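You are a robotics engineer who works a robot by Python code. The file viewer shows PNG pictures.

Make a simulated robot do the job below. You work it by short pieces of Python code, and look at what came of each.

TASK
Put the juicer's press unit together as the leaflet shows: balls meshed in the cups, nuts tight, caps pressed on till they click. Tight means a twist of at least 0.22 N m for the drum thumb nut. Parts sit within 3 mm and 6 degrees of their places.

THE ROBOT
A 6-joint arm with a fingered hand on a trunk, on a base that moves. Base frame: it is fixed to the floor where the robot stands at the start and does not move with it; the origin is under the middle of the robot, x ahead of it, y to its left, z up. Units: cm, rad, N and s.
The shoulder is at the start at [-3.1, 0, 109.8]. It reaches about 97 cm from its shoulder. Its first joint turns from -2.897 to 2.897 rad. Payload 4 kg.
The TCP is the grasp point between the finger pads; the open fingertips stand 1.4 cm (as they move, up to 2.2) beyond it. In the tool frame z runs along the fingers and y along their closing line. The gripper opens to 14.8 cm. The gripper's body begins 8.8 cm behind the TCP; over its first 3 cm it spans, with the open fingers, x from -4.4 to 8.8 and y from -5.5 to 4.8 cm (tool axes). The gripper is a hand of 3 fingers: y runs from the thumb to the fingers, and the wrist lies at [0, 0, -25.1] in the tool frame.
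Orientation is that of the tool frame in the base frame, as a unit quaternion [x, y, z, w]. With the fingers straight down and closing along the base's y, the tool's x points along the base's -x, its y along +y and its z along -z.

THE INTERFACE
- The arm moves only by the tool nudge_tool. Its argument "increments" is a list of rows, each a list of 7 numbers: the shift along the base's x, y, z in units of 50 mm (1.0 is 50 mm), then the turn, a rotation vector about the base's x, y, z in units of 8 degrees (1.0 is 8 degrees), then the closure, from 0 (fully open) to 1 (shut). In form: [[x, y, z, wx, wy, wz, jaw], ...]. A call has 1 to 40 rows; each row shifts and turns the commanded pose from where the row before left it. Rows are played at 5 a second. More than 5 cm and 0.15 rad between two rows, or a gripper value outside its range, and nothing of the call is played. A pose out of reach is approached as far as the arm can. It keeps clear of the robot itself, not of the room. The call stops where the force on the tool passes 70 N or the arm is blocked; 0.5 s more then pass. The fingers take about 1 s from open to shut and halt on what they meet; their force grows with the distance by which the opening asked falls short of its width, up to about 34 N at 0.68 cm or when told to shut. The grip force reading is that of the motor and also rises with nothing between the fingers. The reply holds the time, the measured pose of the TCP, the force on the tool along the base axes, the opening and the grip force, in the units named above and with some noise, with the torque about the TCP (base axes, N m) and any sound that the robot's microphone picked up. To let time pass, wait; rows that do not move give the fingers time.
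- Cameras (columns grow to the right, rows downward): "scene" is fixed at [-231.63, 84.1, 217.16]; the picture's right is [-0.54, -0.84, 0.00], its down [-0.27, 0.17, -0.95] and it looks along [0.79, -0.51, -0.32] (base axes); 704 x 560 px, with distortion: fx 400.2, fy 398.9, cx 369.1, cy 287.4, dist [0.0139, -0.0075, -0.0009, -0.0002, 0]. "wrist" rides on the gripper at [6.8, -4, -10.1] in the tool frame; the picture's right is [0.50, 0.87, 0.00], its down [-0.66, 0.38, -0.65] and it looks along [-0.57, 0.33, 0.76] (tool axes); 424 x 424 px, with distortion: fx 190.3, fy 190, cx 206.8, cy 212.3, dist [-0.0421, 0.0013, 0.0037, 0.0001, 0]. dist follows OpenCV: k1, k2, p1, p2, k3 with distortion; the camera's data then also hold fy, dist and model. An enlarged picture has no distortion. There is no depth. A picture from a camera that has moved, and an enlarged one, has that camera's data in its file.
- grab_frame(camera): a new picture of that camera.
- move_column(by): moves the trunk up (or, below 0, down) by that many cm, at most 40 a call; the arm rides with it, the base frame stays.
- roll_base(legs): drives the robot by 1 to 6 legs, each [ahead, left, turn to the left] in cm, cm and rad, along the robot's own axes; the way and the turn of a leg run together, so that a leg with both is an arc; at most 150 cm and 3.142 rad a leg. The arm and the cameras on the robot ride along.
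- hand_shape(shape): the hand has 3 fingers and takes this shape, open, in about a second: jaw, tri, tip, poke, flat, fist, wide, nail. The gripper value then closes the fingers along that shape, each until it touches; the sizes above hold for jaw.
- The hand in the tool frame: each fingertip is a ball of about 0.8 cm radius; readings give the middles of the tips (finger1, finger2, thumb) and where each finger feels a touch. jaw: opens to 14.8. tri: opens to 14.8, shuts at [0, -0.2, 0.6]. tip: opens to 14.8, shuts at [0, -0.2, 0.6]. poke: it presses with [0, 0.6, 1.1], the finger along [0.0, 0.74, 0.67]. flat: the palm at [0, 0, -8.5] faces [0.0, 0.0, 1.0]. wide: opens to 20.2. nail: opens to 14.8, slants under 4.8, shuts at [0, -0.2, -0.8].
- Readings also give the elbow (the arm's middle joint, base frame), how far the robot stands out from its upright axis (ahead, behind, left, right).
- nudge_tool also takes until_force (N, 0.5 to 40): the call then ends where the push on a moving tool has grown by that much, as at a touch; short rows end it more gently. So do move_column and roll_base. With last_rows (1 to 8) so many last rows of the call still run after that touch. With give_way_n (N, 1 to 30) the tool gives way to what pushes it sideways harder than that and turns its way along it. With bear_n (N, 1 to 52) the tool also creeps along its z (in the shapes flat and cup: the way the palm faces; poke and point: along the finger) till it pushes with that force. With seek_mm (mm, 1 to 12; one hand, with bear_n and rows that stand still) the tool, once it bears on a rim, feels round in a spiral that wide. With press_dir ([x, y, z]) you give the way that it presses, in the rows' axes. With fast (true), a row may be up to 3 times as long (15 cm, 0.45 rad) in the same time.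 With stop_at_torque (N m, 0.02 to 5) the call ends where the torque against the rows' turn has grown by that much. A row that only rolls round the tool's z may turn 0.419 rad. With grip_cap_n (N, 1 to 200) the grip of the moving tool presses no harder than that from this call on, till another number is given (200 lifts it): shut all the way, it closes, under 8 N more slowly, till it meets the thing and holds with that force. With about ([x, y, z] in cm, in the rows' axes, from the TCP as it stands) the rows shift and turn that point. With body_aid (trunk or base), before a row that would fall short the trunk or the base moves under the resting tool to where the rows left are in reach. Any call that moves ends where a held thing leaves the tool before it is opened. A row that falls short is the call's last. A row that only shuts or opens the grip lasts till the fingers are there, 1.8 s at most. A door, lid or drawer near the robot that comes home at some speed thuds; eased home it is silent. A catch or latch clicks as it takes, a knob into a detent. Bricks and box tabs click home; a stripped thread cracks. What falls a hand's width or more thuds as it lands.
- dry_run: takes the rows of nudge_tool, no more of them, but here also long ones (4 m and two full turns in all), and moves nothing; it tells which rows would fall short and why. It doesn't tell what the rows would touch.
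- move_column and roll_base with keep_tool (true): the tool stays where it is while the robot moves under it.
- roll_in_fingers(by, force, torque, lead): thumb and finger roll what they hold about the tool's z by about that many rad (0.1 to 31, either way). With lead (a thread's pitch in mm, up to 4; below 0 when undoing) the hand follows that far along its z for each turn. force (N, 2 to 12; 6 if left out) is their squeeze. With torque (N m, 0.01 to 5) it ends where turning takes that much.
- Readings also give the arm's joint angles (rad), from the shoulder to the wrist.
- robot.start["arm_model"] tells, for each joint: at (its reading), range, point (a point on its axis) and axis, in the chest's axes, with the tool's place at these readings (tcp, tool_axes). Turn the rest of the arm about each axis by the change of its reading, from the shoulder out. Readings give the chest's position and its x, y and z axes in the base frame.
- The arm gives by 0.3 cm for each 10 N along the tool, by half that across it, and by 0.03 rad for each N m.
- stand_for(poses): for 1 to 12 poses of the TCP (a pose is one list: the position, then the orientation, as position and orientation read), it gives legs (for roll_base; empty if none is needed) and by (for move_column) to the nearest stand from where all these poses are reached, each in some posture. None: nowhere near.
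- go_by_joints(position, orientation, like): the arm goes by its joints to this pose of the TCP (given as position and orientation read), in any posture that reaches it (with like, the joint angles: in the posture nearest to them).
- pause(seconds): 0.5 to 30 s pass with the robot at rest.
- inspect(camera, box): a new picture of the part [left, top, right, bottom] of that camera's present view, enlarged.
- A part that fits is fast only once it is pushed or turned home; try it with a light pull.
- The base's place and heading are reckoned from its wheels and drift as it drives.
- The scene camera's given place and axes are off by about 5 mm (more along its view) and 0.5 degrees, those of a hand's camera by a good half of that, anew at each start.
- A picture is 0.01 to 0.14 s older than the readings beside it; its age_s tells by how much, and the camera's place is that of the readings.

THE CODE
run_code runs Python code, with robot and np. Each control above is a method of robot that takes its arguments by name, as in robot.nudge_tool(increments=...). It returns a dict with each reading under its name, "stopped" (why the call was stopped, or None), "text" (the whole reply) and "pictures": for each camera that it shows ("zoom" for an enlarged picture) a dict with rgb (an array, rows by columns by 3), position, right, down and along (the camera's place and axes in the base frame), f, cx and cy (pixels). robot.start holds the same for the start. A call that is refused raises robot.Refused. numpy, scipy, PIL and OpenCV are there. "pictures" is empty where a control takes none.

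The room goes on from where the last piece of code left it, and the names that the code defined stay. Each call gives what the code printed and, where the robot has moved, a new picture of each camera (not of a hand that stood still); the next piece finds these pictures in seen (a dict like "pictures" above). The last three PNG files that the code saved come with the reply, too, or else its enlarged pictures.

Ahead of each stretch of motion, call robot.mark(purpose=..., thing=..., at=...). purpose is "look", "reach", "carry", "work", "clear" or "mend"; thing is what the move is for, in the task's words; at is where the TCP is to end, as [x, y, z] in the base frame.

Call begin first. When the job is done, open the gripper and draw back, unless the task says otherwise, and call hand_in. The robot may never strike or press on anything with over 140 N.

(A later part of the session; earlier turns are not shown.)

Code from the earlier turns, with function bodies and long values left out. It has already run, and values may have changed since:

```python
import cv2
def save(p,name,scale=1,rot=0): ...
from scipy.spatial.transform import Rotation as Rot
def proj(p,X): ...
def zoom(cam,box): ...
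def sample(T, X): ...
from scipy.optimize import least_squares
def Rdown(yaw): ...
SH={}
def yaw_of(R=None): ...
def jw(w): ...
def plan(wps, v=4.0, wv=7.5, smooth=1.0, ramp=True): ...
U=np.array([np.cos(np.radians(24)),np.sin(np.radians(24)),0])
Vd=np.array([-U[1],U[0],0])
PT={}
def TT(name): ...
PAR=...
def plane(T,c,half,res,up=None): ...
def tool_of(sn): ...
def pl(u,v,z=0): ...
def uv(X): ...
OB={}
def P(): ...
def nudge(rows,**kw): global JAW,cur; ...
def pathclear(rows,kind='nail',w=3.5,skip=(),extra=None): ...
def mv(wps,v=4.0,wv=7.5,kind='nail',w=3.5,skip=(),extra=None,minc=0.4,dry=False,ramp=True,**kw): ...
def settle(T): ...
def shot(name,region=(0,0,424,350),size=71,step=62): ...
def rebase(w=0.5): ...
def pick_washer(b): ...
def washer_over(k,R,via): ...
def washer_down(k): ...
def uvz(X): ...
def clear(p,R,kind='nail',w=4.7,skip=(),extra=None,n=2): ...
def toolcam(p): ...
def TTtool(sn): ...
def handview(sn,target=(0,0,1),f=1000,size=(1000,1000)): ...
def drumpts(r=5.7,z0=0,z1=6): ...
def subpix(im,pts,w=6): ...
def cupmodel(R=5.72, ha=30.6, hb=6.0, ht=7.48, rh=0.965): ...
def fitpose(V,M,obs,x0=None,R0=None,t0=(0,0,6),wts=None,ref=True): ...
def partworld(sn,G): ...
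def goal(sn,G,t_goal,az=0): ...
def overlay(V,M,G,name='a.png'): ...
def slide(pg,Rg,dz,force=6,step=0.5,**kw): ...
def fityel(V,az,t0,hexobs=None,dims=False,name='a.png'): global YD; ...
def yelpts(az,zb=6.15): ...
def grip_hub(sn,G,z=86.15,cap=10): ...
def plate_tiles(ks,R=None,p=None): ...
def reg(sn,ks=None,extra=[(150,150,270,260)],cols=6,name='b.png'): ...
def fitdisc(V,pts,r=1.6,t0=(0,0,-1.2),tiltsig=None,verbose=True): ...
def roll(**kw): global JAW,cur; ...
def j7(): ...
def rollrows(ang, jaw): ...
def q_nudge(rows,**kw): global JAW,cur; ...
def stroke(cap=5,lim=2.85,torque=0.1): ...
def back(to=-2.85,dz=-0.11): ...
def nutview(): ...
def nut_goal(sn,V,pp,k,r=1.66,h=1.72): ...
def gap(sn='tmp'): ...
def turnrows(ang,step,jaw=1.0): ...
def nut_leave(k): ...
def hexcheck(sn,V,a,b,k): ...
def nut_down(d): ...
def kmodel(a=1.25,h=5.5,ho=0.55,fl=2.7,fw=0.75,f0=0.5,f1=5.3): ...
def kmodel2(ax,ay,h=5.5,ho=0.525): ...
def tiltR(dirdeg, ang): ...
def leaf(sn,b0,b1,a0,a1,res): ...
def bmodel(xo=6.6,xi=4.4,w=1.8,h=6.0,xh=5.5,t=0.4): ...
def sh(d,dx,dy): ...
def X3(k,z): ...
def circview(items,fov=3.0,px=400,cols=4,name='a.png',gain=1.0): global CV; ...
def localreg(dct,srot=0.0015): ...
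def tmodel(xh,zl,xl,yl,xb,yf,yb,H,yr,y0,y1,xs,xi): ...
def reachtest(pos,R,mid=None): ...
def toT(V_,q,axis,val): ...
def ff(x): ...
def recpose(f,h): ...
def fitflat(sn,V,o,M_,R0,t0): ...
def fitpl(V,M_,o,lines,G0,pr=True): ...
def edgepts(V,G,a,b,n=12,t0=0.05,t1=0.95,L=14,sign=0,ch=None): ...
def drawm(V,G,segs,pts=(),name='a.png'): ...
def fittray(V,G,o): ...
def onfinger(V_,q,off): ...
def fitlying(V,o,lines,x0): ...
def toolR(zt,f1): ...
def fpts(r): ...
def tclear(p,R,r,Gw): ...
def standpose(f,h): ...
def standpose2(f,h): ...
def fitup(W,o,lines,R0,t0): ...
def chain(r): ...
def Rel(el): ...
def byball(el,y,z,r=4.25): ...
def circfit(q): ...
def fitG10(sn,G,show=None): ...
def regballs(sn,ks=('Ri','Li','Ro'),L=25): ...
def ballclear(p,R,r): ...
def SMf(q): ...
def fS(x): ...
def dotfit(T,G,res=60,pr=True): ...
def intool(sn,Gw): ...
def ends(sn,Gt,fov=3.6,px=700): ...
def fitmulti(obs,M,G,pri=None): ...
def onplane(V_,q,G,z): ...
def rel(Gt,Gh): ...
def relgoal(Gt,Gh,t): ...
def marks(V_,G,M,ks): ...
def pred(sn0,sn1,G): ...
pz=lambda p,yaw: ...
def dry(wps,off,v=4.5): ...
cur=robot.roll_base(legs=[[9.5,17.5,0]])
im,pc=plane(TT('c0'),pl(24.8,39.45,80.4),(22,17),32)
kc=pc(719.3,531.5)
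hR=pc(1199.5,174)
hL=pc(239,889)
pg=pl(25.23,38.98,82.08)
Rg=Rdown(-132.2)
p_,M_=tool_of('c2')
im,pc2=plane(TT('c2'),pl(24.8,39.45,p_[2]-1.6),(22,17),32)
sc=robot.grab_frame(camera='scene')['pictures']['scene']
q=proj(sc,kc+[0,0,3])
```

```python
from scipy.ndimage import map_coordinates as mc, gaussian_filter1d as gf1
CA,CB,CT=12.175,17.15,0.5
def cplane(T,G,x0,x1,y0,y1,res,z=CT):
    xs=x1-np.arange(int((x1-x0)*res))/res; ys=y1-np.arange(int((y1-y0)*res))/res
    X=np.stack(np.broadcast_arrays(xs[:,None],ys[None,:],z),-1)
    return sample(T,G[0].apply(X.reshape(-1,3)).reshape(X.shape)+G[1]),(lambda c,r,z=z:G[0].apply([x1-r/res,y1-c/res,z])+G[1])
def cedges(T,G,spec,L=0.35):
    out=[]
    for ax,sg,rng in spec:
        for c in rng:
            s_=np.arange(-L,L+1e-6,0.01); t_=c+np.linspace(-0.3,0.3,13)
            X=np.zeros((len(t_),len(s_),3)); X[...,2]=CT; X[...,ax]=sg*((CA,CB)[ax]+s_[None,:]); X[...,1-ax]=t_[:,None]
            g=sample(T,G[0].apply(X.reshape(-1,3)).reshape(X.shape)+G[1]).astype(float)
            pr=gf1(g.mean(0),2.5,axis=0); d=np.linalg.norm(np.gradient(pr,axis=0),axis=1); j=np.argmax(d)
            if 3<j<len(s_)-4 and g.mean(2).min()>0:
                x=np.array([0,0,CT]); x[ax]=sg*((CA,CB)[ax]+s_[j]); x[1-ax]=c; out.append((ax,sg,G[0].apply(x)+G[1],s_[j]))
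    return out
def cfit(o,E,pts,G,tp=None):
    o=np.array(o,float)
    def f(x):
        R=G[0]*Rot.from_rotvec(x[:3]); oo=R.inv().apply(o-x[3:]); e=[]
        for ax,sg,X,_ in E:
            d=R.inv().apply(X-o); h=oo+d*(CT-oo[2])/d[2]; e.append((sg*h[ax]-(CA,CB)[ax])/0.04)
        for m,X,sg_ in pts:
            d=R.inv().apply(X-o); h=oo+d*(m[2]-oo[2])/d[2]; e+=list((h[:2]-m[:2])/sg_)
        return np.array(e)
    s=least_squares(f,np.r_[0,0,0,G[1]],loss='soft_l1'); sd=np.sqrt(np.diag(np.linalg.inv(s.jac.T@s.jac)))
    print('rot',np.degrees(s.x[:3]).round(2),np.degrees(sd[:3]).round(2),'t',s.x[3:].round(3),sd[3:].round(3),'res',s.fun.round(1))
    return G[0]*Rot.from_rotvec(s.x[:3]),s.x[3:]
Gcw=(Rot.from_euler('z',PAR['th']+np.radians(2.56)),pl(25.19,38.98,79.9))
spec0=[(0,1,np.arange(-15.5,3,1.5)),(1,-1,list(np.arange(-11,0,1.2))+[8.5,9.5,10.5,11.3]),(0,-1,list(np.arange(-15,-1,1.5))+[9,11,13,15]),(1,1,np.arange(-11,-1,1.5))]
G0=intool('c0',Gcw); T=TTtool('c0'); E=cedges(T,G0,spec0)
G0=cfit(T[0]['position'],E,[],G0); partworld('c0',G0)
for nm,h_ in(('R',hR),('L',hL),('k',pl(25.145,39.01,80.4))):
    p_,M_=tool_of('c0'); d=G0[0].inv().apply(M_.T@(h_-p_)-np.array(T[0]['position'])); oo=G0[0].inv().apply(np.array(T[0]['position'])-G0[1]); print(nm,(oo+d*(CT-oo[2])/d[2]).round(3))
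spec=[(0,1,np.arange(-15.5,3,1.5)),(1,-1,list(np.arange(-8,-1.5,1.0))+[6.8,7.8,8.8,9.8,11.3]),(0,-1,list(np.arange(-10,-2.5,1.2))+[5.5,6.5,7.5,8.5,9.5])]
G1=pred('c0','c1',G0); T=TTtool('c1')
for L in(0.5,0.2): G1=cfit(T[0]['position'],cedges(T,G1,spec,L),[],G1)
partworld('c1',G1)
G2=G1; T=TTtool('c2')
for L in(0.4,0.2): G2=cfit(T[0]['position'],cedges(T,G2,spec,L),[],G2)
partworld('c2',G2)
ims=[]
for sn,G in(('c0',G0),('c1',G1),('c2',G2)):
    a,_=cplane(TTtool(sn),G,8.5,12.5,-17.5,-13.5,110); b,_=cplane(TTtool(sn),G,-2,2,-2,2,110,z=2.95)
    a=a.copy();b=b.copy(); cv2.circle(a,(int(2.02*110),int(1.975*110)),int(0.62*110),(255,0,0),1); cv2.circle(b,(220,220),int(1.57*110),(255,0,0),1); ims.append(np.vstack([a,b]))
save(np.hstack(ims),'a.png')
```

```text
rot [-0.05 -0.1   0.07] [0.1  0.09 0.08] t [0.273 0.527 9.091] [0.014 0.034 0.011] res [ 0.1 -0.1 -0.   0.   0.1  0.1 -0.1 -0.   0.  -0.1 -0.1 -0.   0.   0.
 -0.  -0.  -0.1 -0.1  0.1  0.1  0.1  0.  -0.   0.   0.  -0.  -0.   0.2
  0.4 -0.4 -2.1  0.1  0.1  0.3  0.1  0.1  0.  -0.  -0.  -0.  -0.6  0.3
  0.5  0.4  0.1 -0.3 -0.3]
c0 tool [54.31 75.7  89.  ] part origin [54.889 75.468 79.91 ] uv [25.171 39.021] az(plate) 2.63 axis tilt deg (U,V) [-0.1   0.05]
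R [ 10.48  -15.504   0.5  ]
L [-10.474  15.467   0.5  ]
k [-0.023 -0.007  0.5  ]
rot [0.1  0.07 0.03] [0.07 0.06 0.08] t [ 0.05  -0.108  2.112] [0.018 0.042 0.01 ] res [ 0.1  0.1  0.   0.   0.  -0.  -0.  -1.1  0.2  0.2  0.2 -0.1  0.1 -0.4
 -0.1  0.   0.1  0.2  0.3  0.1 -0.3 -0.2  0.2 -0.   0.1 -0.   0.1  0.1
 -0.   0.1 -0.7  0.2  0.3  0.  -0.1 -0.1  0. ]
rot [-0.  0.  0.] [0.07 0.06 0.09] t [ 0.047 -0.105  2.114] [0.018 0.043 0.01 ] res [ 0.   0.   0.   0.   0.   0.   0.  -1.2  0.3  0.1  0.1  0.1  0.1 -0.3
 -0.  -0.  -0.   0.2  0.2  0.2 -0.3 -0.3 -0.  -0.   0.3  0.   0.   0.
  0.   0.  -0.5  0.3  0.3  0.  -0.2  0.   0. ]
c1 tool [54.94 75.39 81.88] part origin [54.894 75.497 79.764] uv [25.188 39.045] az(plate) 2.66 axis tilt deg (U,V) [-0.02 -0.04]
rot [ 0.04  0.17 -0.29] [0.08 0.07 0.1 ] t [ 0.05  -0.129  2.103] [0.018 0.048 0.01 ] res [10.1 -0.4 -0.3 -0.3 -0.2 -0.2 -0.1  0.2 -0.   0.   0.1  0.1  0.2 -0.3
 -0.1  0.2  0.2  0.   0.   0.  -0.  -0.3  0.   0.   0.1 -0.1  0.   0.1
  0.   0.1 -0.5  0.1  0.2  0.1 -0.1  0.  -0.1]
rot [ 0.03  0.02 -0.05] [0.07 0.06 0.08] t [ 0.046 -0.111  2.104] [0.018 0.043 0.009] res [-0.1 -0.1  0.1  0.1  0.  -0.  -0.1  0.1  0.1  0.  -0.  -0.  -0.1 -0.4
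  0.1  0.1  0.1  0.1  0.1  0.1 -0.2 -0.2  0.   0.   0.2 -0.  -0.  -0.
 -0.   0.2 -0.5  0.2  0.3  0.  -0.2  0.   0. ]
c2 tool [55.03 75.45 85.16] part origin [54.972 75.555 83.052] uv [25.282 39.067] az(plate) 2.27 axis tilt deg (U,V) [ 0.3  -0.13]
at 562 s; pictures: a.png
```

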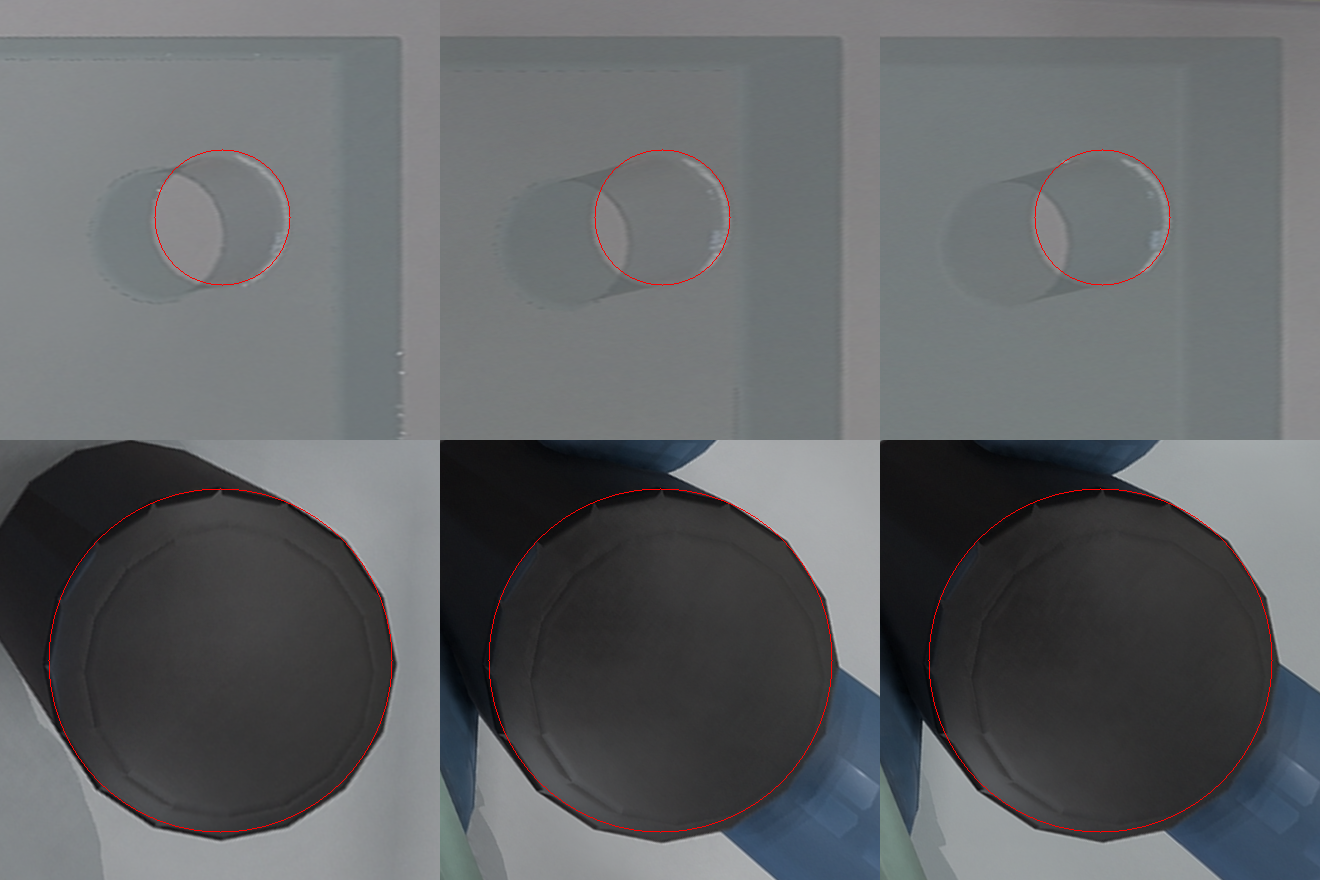

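```python
OB.pop('knob'); OB.pop('cover')
cc=(X3('postLN',0)+X3('postRF',0))/2; print(uvz(cc),uv(X3('postLN',0)),uv(X3('postRF',0)))
pG,RG=goal('c2',G2,cc+[0,0,97.4],az=0); print(uvz(pG),yaw_of(RG))
ex=np.array([[*(G2[0].apply([x,y,0.1])+G2[1]),0.1] for x in np.linspace(-CA,CA,21) for y in np.linspace(-CB,CB,29)])
wps=[(pl(24,39,89),None,1),(pl(20,37.5,97),RG,1),(pl(17,34,100.3),RG,1),(pl(12,25,101),RG,1),(pl(0.6,2.5,100.8),RG,1),(pG,RG,1)]
rows=mv(wps,v=2.0,kind='jaw',w=3,extra=ex,dry=True)
# soft start and stop
f_=np.r_[0.25,0.5,0.75]; 
def soften(rows):
    R_=np.array(rows); n=len(R_); C=np.vstack([np.zeros(6),np.cumsum(R_[:,:6],0)])
    k=np.array([1,2,3,2,1])/9.; D=np.stack([np.convolve(R_[:,i],k) for i in range(6)],1)
    return [[float(x) for x in d]+[1.0] for d in D]
rows=soften(rows); print(len(rows),pathclear(rows,'jaw',3,(),ex),robot.dry_run(increments=rows)['text'][:40])
assert len(rows)<=40 and pathclear(rows,'jaw',3,(),ex)[0][0]>0.7
nudge(rows)
print(cur['fingertips'],cur.get('touch'))
shot('c3',(0,0,424,330))
G3=G2; T=TTtool('c3')
for L in(0.4,0.2): G3=cfit(T[0]['position'],cedges(T,G3,spec,L),[],G3)
partworld('c3',G3)
im,_=cplane(T,G3,-16,16,-22,22,32); save(im,'a.png')
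sc=robot.grab_frame(camera='scene')['pictures']['scene']; q=proj(sc,pl(0,0,93)); save(zoom('scene',[q[0]-42,q[1]-28,q[0]+42,q[1]+30]),'b.png',1.8)
```

```text
[-0.59 -0.    0.  ] [-11.09855278  15.50954211] [  9.91260927 -15.50954211]
c2 tool [55.03 75.45 85.16] part origin [54.972 75.555 83.052] uv [25.282 39.067] az(plate) 2.27 axis tilt deg (U,V) [ 0.3  -0.13]
delta [ -8.2  -46.14  14.35] [-0.   -0.33 -2.27]
[-6.600e-01 -8.000e-02  9.948e+01] -134.4694907863167
clear [(0.95, 'postLN', [46.8, 29.3, 99.5]), (1.0, 'postRF', [46.8, 29.3, 99.5]), (2.78, 'postRN', [46.8, 29.3, 99.5])] rows 30
every row is in reach
34 [(0.95, 'postLN', [46.8, 29.3, 99.5]), (1.0, 'postRF', [46.8, 29.3, 99.5]), (2.78, 'postRN', [46.8, 29.3, 99.5]), (2.8, 'postLF', [50.1, 69.6, 98.6])] every row is in reach
fingertips at the 
t 569.3 p [46.73, 29.46, 99.62] yaw -134.5 tilt [0.005 0.004] F [-0.3, -0.7, -5.7] T [0.0, 0.01, -0.02] w 3.08 g 27.5  
    touch: [[1.25, 0.73, 0.44], [-1.36, 0.64, 0.38], [0.03, -1.66, 0.41]]
    joints allow a turn about the tool's z of: [2.094, -3.84]
    meas-cmd [-0.03  0.15  0.14] [0.25 0.06 0.01]
[[1.7, 1.02, 0.38], [-1.64, 0.93, 0.47], [0.01, -2.2, 0.42]] [[1.25, 0.73, 0.44], [-1.36, 0.64, 0.38], [0.03, -1.66, 0.41]]
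rot [ 0.14  0.86 -0.61] [0.12 0.11 0.13] t [ 0.088 -0.064  2.112] [0.032 0.075 0.017] res [  0.8   0.6  -4.   10.7  -1.1  -2.1   8.   -0.7  -1.4  -0.6  -0.1   0.5
   2.3  -4.   -2.3  -0.3   0.4   2.9   3.9   5.6  -2.7  -1.    0.5  -1.8
   2.8   2.3   1.3   0.1  -0.9  -2.2  -3.4 -11.2   4.9   0.5  -0.8   1.3]
rot [ 0.16  0.14 -0.21] [0.14 0.13 0.16] t [0.069 0.012 2.106] [0.031 0.083 0.017] res [ 3.9  4.2 -2.  -0.7  0.1 -0.9 -0.6 -0.  -0.7 -0.2  0.1  0.4  1.9 -4.2
 -2.4 -0.3  0.5  2.8  4.   3.8 -2.7 -1.2  0.6 -1.9  4.5  2.8  1.6  0.3
 -0.7 -1.7 -3.2 -4.4  2.7  2.9 -0.8 -1.6  1.2]
c3 tool [46.78 29.32 99.57] part origin [46.849 29.364 97.463] uv [-0.562 -0.07 ] az(plate) -0.62 axis tilt deg (U,V) [ 0.88 -0.38]
at 569 s; pictures: scene, wrist, a.png, b.png
```

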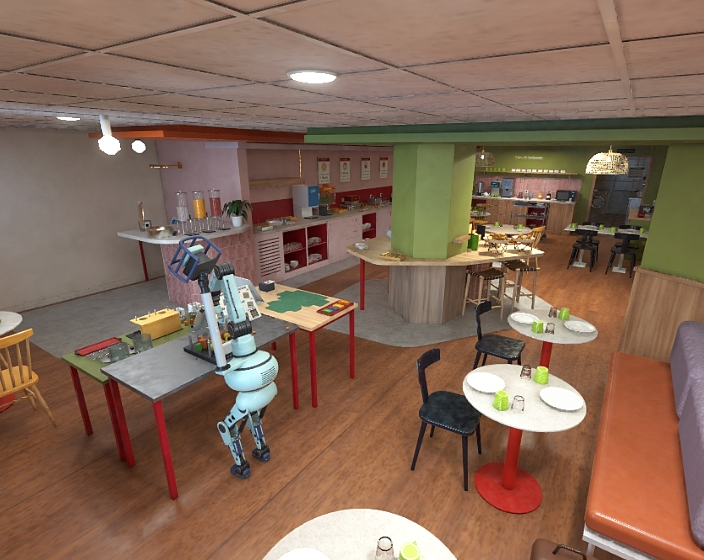

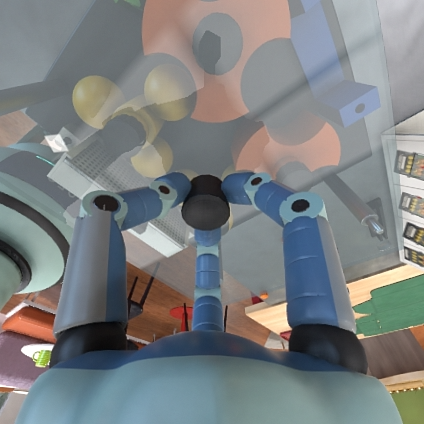

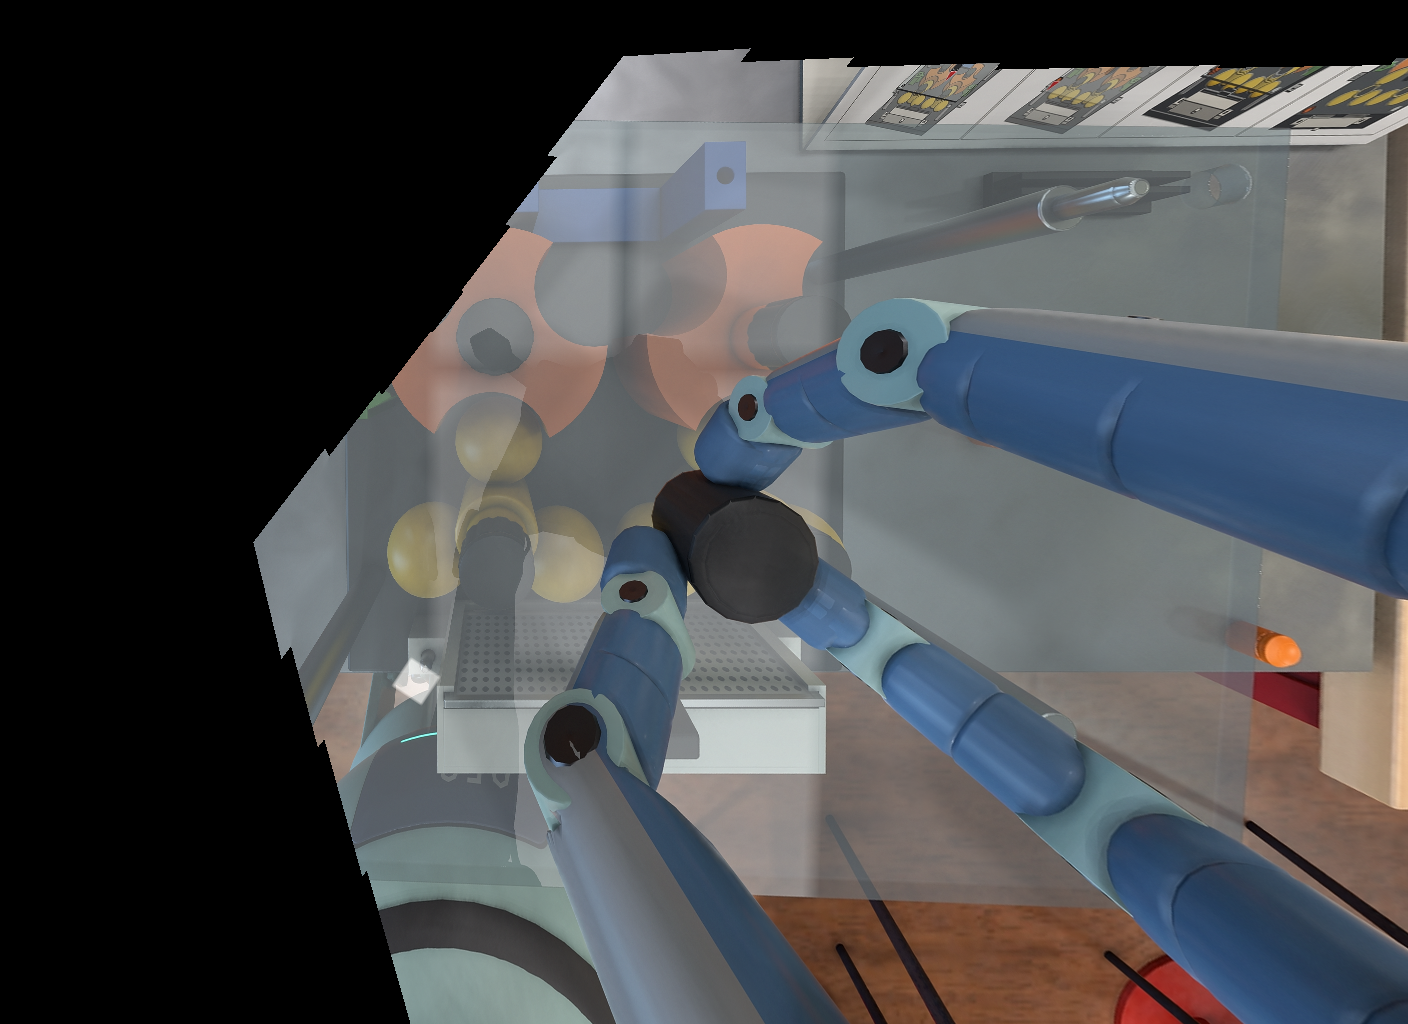

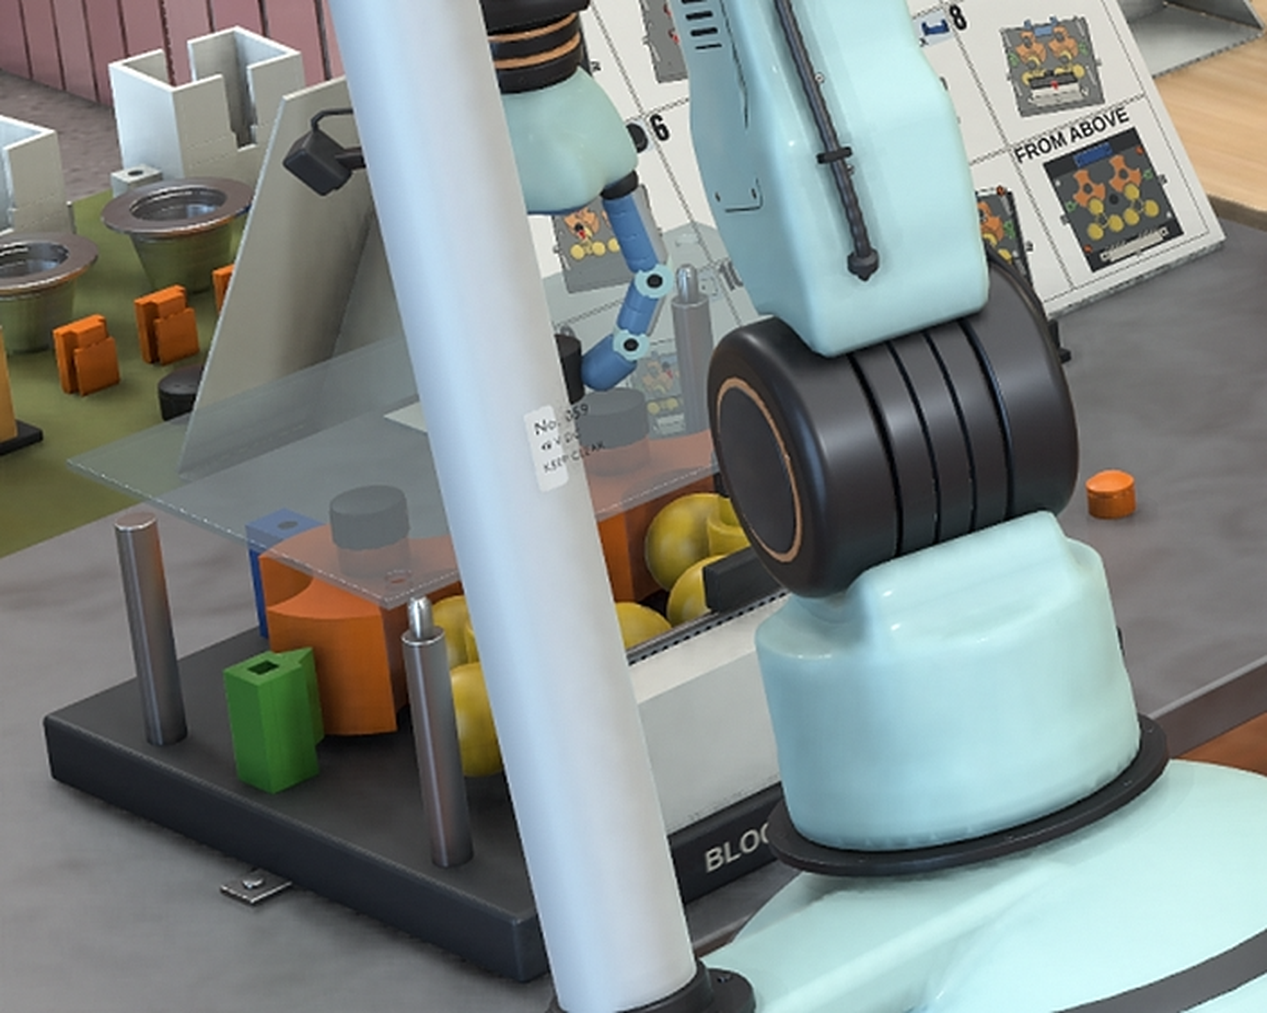

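```python
im,bk=cplane(T,G3,-16,16,-22,22,32)
E=[(0,1,bk(*q),0) for q in((620,121),(1000,125),(1285,128))]+[(1,-1,bk(*q),0) for q in((1290,135),(1260,590),(1256,700),(1246,830))]+[(0,-1,bk(*q),0) for q in((380,877),(550,887),(800,897),(1100,908))]
pts=[(np.array([10.5,-15.5,CT]),bk(1231,183),0.06),(np.array([-0.03,0,2.95]),bk(755,559.5),0.04)]
G3b=cfit(T[0]['position'],E,pts,G3); partworld('c3',G3b)
E=cedges(T,G3b,spec,0.15); G3b=cfit(T[0]['position'],E,pts[1:],G3b); partworld('c3',G3b)
im,_=cplane(T,G3b,-16,16,-22,22,32); im=im.copy(); cv2.rectangle(im,(int((22-CB)*32),int((16-CA)*32)),(int((22+CB)*32),int((16+CA)*32)),(255,0,0),1); save(im,'a.png')
a,_=cplane(T,G3b,8.5,12.5,-17.5,-9.5,110); b,_=cplane(T,G3b,-2,2,-2,2,110,z=2.95)
a=a.copy();b=b.copy(); cv2.circle(a,(int(6*110),int(2*110)),int(0.62*110),(255,0,0),1); cv2.circle(b,(220,223),int(1.6*110),(255,0,0),1); save(np.hstack([a,b]),'b.png')
```

```text
rot [-0.87 -1.22 -1.11] [0.08 0.08 0.11] t [-0.025 -0.064  2.146] [0.029 0.035 0.021] res [ 0.2  0.  -0.1 -0.2 -1.   1.2 -0.1 -2.   0.6  0.6 -0.3  0.3 -0.1 -0.6
 -0.2]
c3 tool [46.78 29.32 99.57] part origin [46.729 29.35  97.422] uv [-0.678 -0.035] az(plate) -1.73 axis tilt deg (U,V) [-0.31  0.51]
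rot [ 0.06 -0.12  0.04] [0.07 0.06 0.09] t [-0.02  -0.119  2.128] [0.019 0.038 0.011] res [ 0.3  1.7  0.3  0.5 -0.5  0.5 -2.5 -0.5 -0.2 -0.2 -0.2  0.8 -0.6 -0.4
 -0.2 -0.1  1.3 -0.2  0.2 -1.1  0.3  0.2  0.1 -0.2  0.3  0.3  0.2  0.1
  0.1  0.  -0.1 -0.  -0.1 -0.1 -0.2  0.   0.2 -1.1]
c3 tool [46.78 29.32 99.57] part origin [46.694 29.392 97.44 ] uv [-0.693  0.017] az(plate) -1.69 axis tilt deg (U,V) [-0.44  0.46]
at 569 s; pictures: a.png, b.png
```

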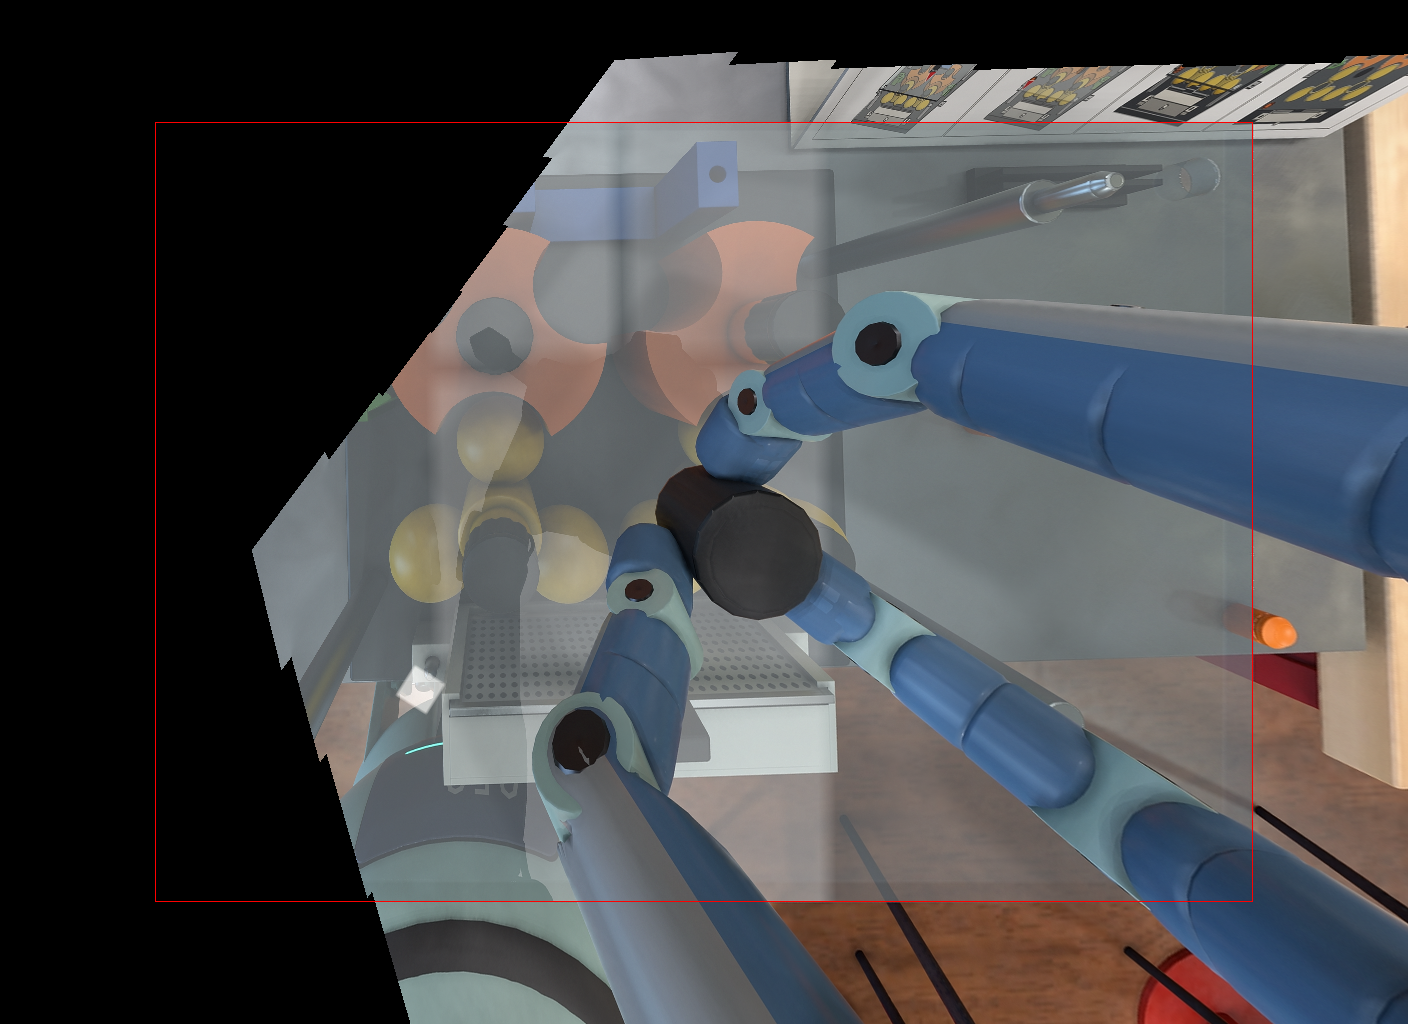

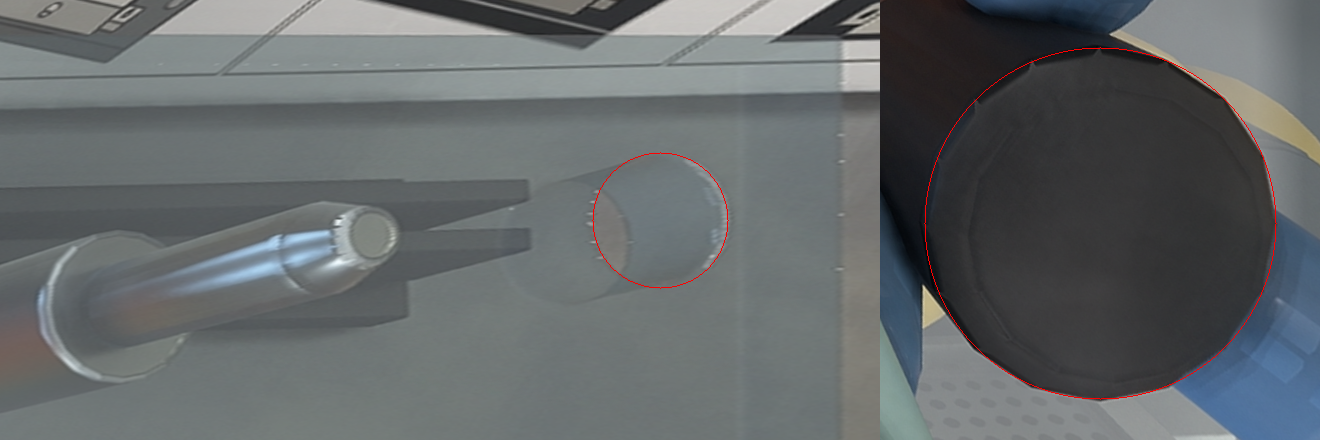

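```python
print(list(PT.keys()))
circview([('c3',X3('postRF',96.38),0.28),('c3',X3('postRF',94.55),0.85),('c3',X3('postRN',94.55),0.85),('c3',X3('shLF',93.4),1.6),('c3',X3('shLN',93.4),1.6),('c3',X3('pinFR',89.4),0.47),('c3',X3('pinNL',86.6),0.25),('c3',X3('shRF',93.4),1.6)],fov=3,px=360,cols=4)
```

```text
['shLF', 'shRF', 'shRN', 'pinFL', 'sqR', 'shLN', 'pinFR', 'sqL', 'postRF', 'postLN', 'postLF', 'postRN', 'boltL', 'boltR', 'pinNL', 'pinNR', 'wA', 'wB', 'wC', 'wD', 'wB2']
at 569 s; pictures: a.png
```

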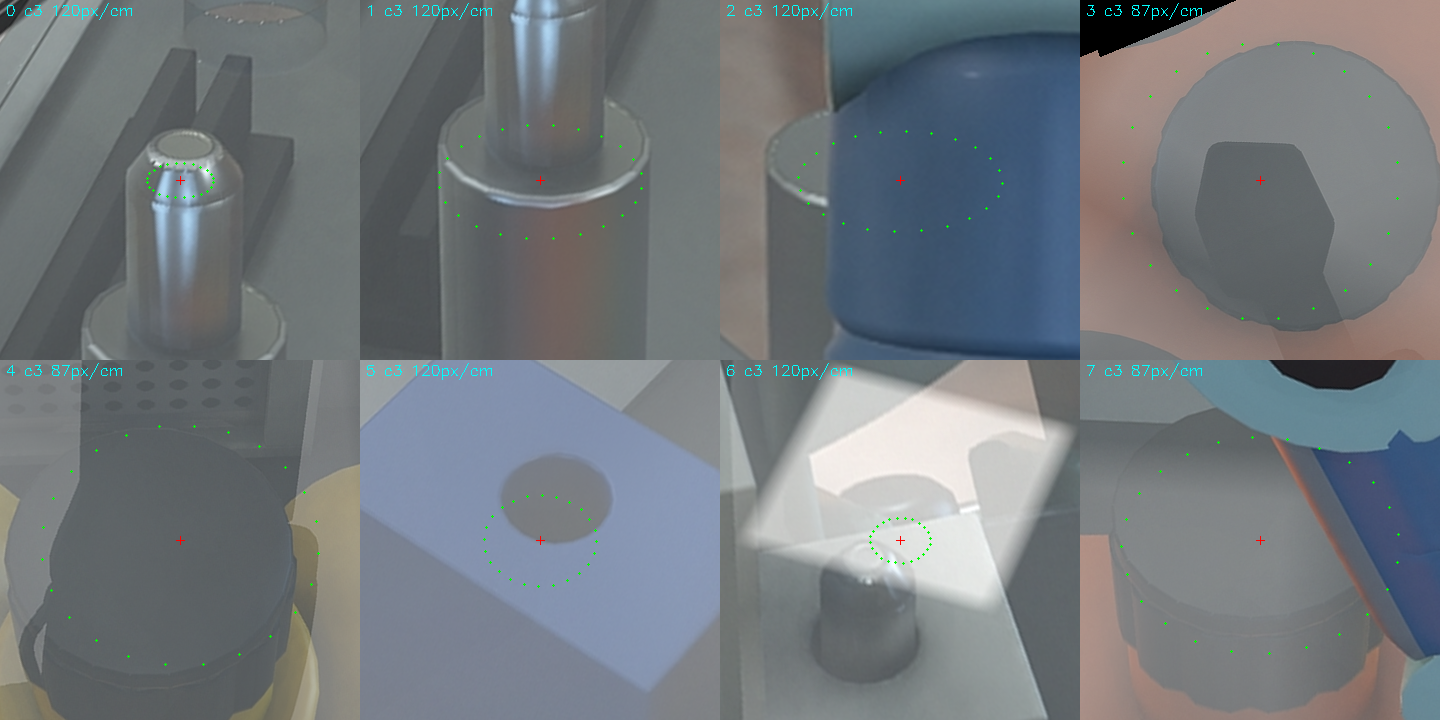

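```python
localreg({0:(185,146),1:(544.5,148),2:(869,160),3:(1295.5,186),4:(150,552),5:(556,498),6:(868,562),7:(1256,512)},srot=0.004)
def holes(sn,G):
    t,Rw=partworld(sn,G)
    for nm,k,m in(('RF','postRF',[10.5,-15.5,0]),('LN','postLN',[-10.5,15.5,0])):
        h=Rw.apply(m)+t; print(' hole',nm,'- pin (u,v)',(uv(h)-uv(X3(k,0))).round(2),'z',h[2].round(2))
    return t,Rw
t3,Rw3=holes('c3',G3b)
sc=robot.grab_frame(camera='scene')['pictures']['scene']
def scz(X,w=11):
    q=proj(sc,X); return zoom('scene',[q[0]-w,q[1]-w*0.8,q[0]+w,q[1]+w*0.8])
ZS=scz(X3('postLN',96.5)); im=ZS['rgb'].copy()
for X in(X3('postLN',96.38),X3('postLN',94.55),Rw3.apply([-10.5,15.5,0.5])+t3,Rw3.apply([-CA,CB,0.5])+t3):
    q=proj(ZS,X); cv2.drawMarker(im,(int(q[0]),int(q[1])),(255,0,0),cv2.MARKER_CROSS,9,1); print(q.round(1))
save(im,'a.png'); print(ZS['f']/np.linalg.norm(X3('postLN',96)-ZS['position']),np.array(ZS['right'])@U,np.array(ZS['right'])@Vd)
```

```text
dt [-0.242  0.273 -0.034] drot [0.05 0.12 0.17] res [0.021 0.02  0.021 0.016 0.016 0.035 0.012 0.03 ]
c3 tool [46.54 29.6  99.53] part origin [46.449 29.67  97.403] uv [-0.806  0.37 ] az(plate) -1.51 axis tilt deg (U,V) [-0.35  0.36]
 hole RF - pin (u,v) [-0.63  0.11] z 97.56
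 hole LN - pin (u,v) [0.21 0.63] z 97.24
[350.8 284.2]
[355.9 321.3]
[331.7 260.6]
[321.8 284.3]
20.786824451546526 -0.8327881250189153 -0.5535779518979054
at 569 s; pictures: a.png
```

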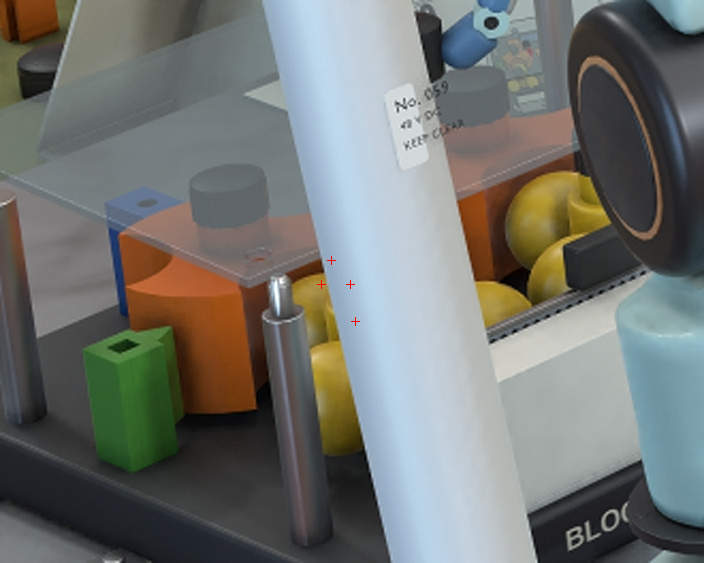

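```python
pG,RG=goal('c3',G3b,cc+[0,0,96.72],az=0)
rows=plan([(pG,RG,1)],v=0.3,wv=0.5,ramp=True)+[[0,0,0,0,0,0,1]]; print(len(rows))
nudge(rows)
shot('c4',(0,0,424,330)); SH['c4']['dp']=SH['c3']['dp'].copy()
T=TTtool('c4'); G4=G3b
for L in(0.2,0.12): G4=cfit(T[0]['position'],cedges(T,G4,spec,L),pts[1:],G4)
holes('c4',G4)
def landm(sn): circview([(sn,X3('postRF',96.38),0.28),(sn,X3('postRF',94.55),0.88),(sn,X3('postRN',94.55),0.88),(sn,X3('shLF',93.4),1.67),(sn,X3('shLN',93.4),1.67),(sn,X3('pinFR',89.4),0.47),(sn,X3('pinNL',86.6),0.25),(sn,X3('shRF',93.4),1.67)],fov=3,px=360,cols=4)
landm('c4')
a,_=cplane(T,G4,8.5,12.5,-17.5,-9.5,110); b,_=cplane(T,G4,-2,2,-2,2,110,z=2.95)
a=a.copy();b=b.copy(); cv2.circle(a,(int(6*110),int(2*110)),int(0.62*110),(255,0,0),1); cv2.circle(b,(220,223),int(1.6*110),(255,0,0),1); save(np.hstack([a,b]),'b.png')
q=proj(sc,X3('postLN',96.5))+[-4.5,0]; ZS=zoom('scene',[q[0]-7,q[1]-5.6,q[0]+7,q[1]+5.6]); save(ZS,'c.png'); print(ZS['f']/np.linalg.norm(X3('postLN',96)-ZS['position']))
```

```text
c3 tool [46.54 29.6  99.53] part origin [46.449 29.67  97.403] uv [-0.806  0.37 ] az(plate) -1.51 axis tilt deg (U,V) [-0.35  0.36]
delta [ 0.36 -0.26 -0.68] [0.18 0.46 1.51]
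6
t 570.6 p [47.06, 29.19, 98.91] yaw -133.2 tilt [0.004 0.002] F [0.1, 0.6, -4.6] T [-0.02, 0.01, -0.03] w 3.08 g 27.8  
    touch: [[1.25, 0.63, 0.38], [-1.28, 0.68, 0.38], [0.02, -1.74, 0.47]]
    joints allow a turn about the tool's z of: [2.094, -3.84]
    meas-cmd [-0.07  0.14  0.12] [-0.09 -0.35 -0.27]
rot [-0.02 -0.05  0.  ] [0.07 0.06 0.09] t [-0.017 -0.132  2.121] [0.02  0.041 0.011] res [ 1.   0.   0.3  3.3 -3.2  0.5  2.3 -3.7 -0.4 -0.4 -0.4 -0.4  0.6 -0.9
 -0.2  0.2 -0.3  0.2 -0.1  0.1  0.2  0.2 -0.1 -0.1 -0.2  0.2  0.2  0.2
  0.2  0.2  0.2 -0.   0.1 -0.2 -0.2 -0.1 -0.1  0.4 -1.3]
rot [ 0.   -0.   -0.01] [0.07 0.06 0.09] t [-0.005 -0.138  2.114] [0.02  0.041 0.011] res [ 0.8 -0.2  0.   0.7  0.2  1.7  0.5 -0.8 -0.8 -0.8 -0.8  0.4 -0.7 -0.2
  0.3 -0.2  0.2 -0.3 -0.   0.2  0.2 -0.1 -0.1 -0.1  0.2  0.2  0.2  0.2
  0.2  0.2 -0.   0.   0.  -0.2 -0.2 -0.2  0.3 -1.5]
c4 tool [46.72 29.38 98.82] part origin [46.616 29.471 96.706] uv [-0.733  0.122] az(plate) -0.32 axis tilt deg (U,V) [-0.23  0.41]
 hole RF - pin (u,v) [-0.23  0.07] z 96.86
 hole LN - pin (u,v) [-0.05  0.17] z 96.55
20.786824451546526
at 571 s; pictures: scene, wrist, a.png, b.png, c.png
```

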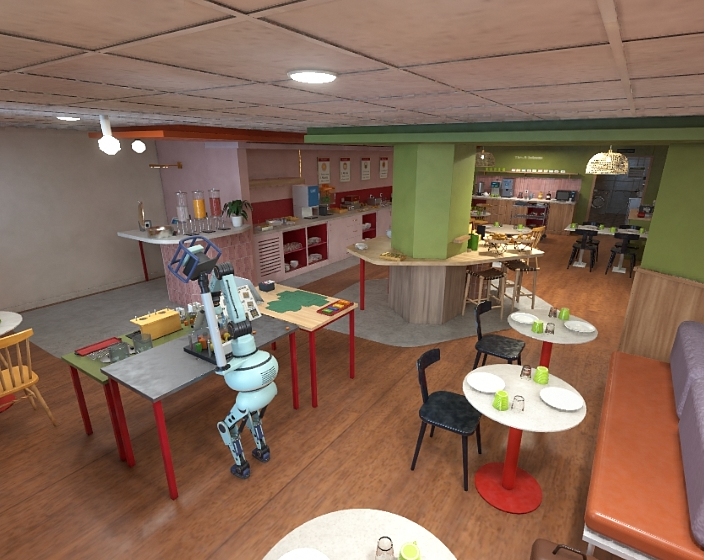

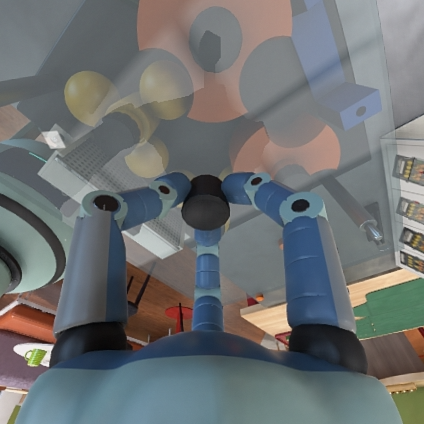

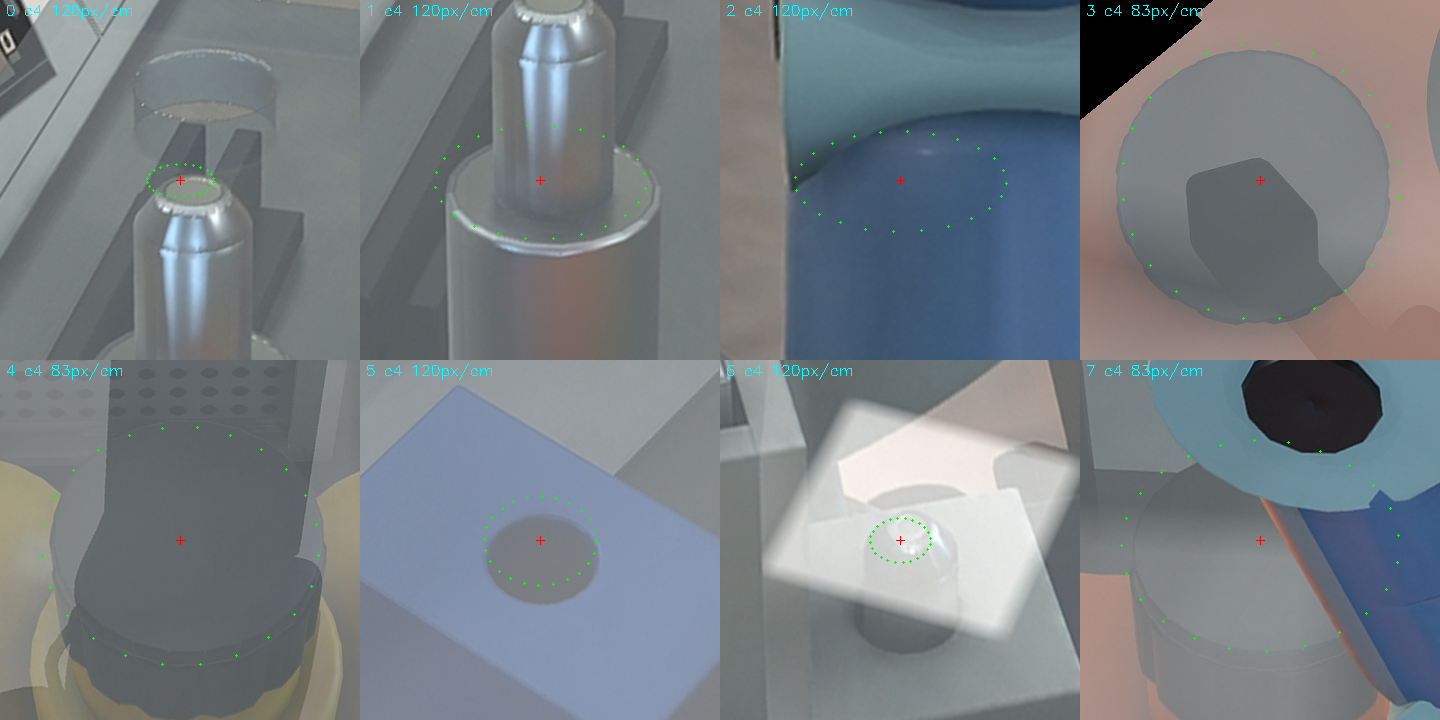

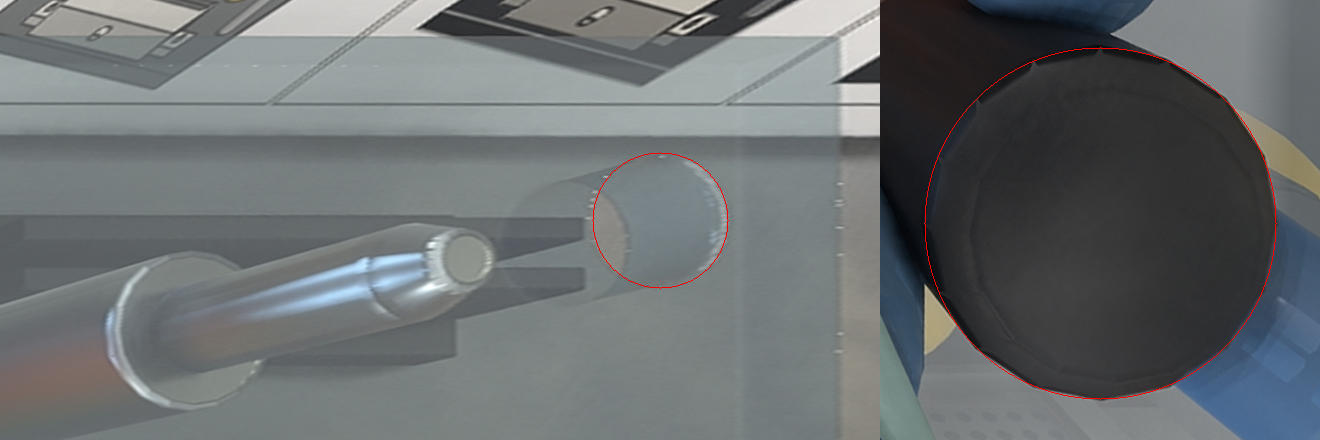

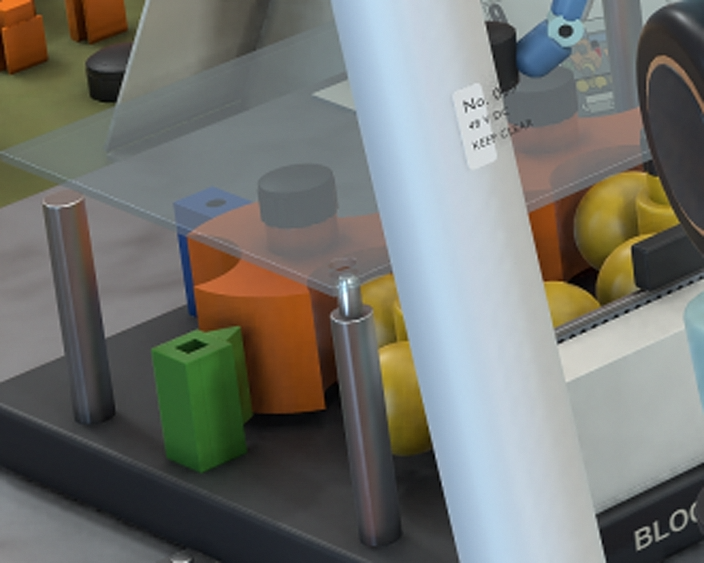

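```python
localreg({0:(193,191),1:(553,193),3:(1253,187),4:(187,536),5:(542,559),6:(910,537),7:(1270,555)},srot=0.004)
t4,Rw4=holes('c4',G4)
pG,RG=goal('c4',G4,cc+[0,0,96.72],az=0)
for X in(X3('postLN',96.38),Rw4.apply([-10.5,15.5,0.5])+t4): print(proj(ZS,X).round(1))
save(ZS['rgb'][230:340,290:400],'a.png',8)
```

```text
dt [ 0.153 -0.044  0.085] drot [0.01 0.06 0.05] res [0.027 0.014 0.03  0.014 0.023 0.008 0.055]
c4 tool [46.87 29.33 98.91] part origin [46.762 29.427 96.793] uv [-0.616  0.023] az(plate) -0.27 axis tilt deg (U,V) [-0.18  0.38]
 hole RF - pin (u,v) [-0.1  -0.02] z 96.93
 hole LN - pin (u,v) [0.06 0.06] z 96.66
c4 tool [46.87 29.33 98.91] part origin [46.762 29.427 96.793] uv [-0.616  0.023] az(plate) -0.27 axis tilt deg (U,V) [-0.18  0.38]
delta [ 0.04 -0.02 -0.07] [0.28 0.32 0.27]
[419.3 284.2]
[415.  268.6]
at 571 s; pictures: a.png
```

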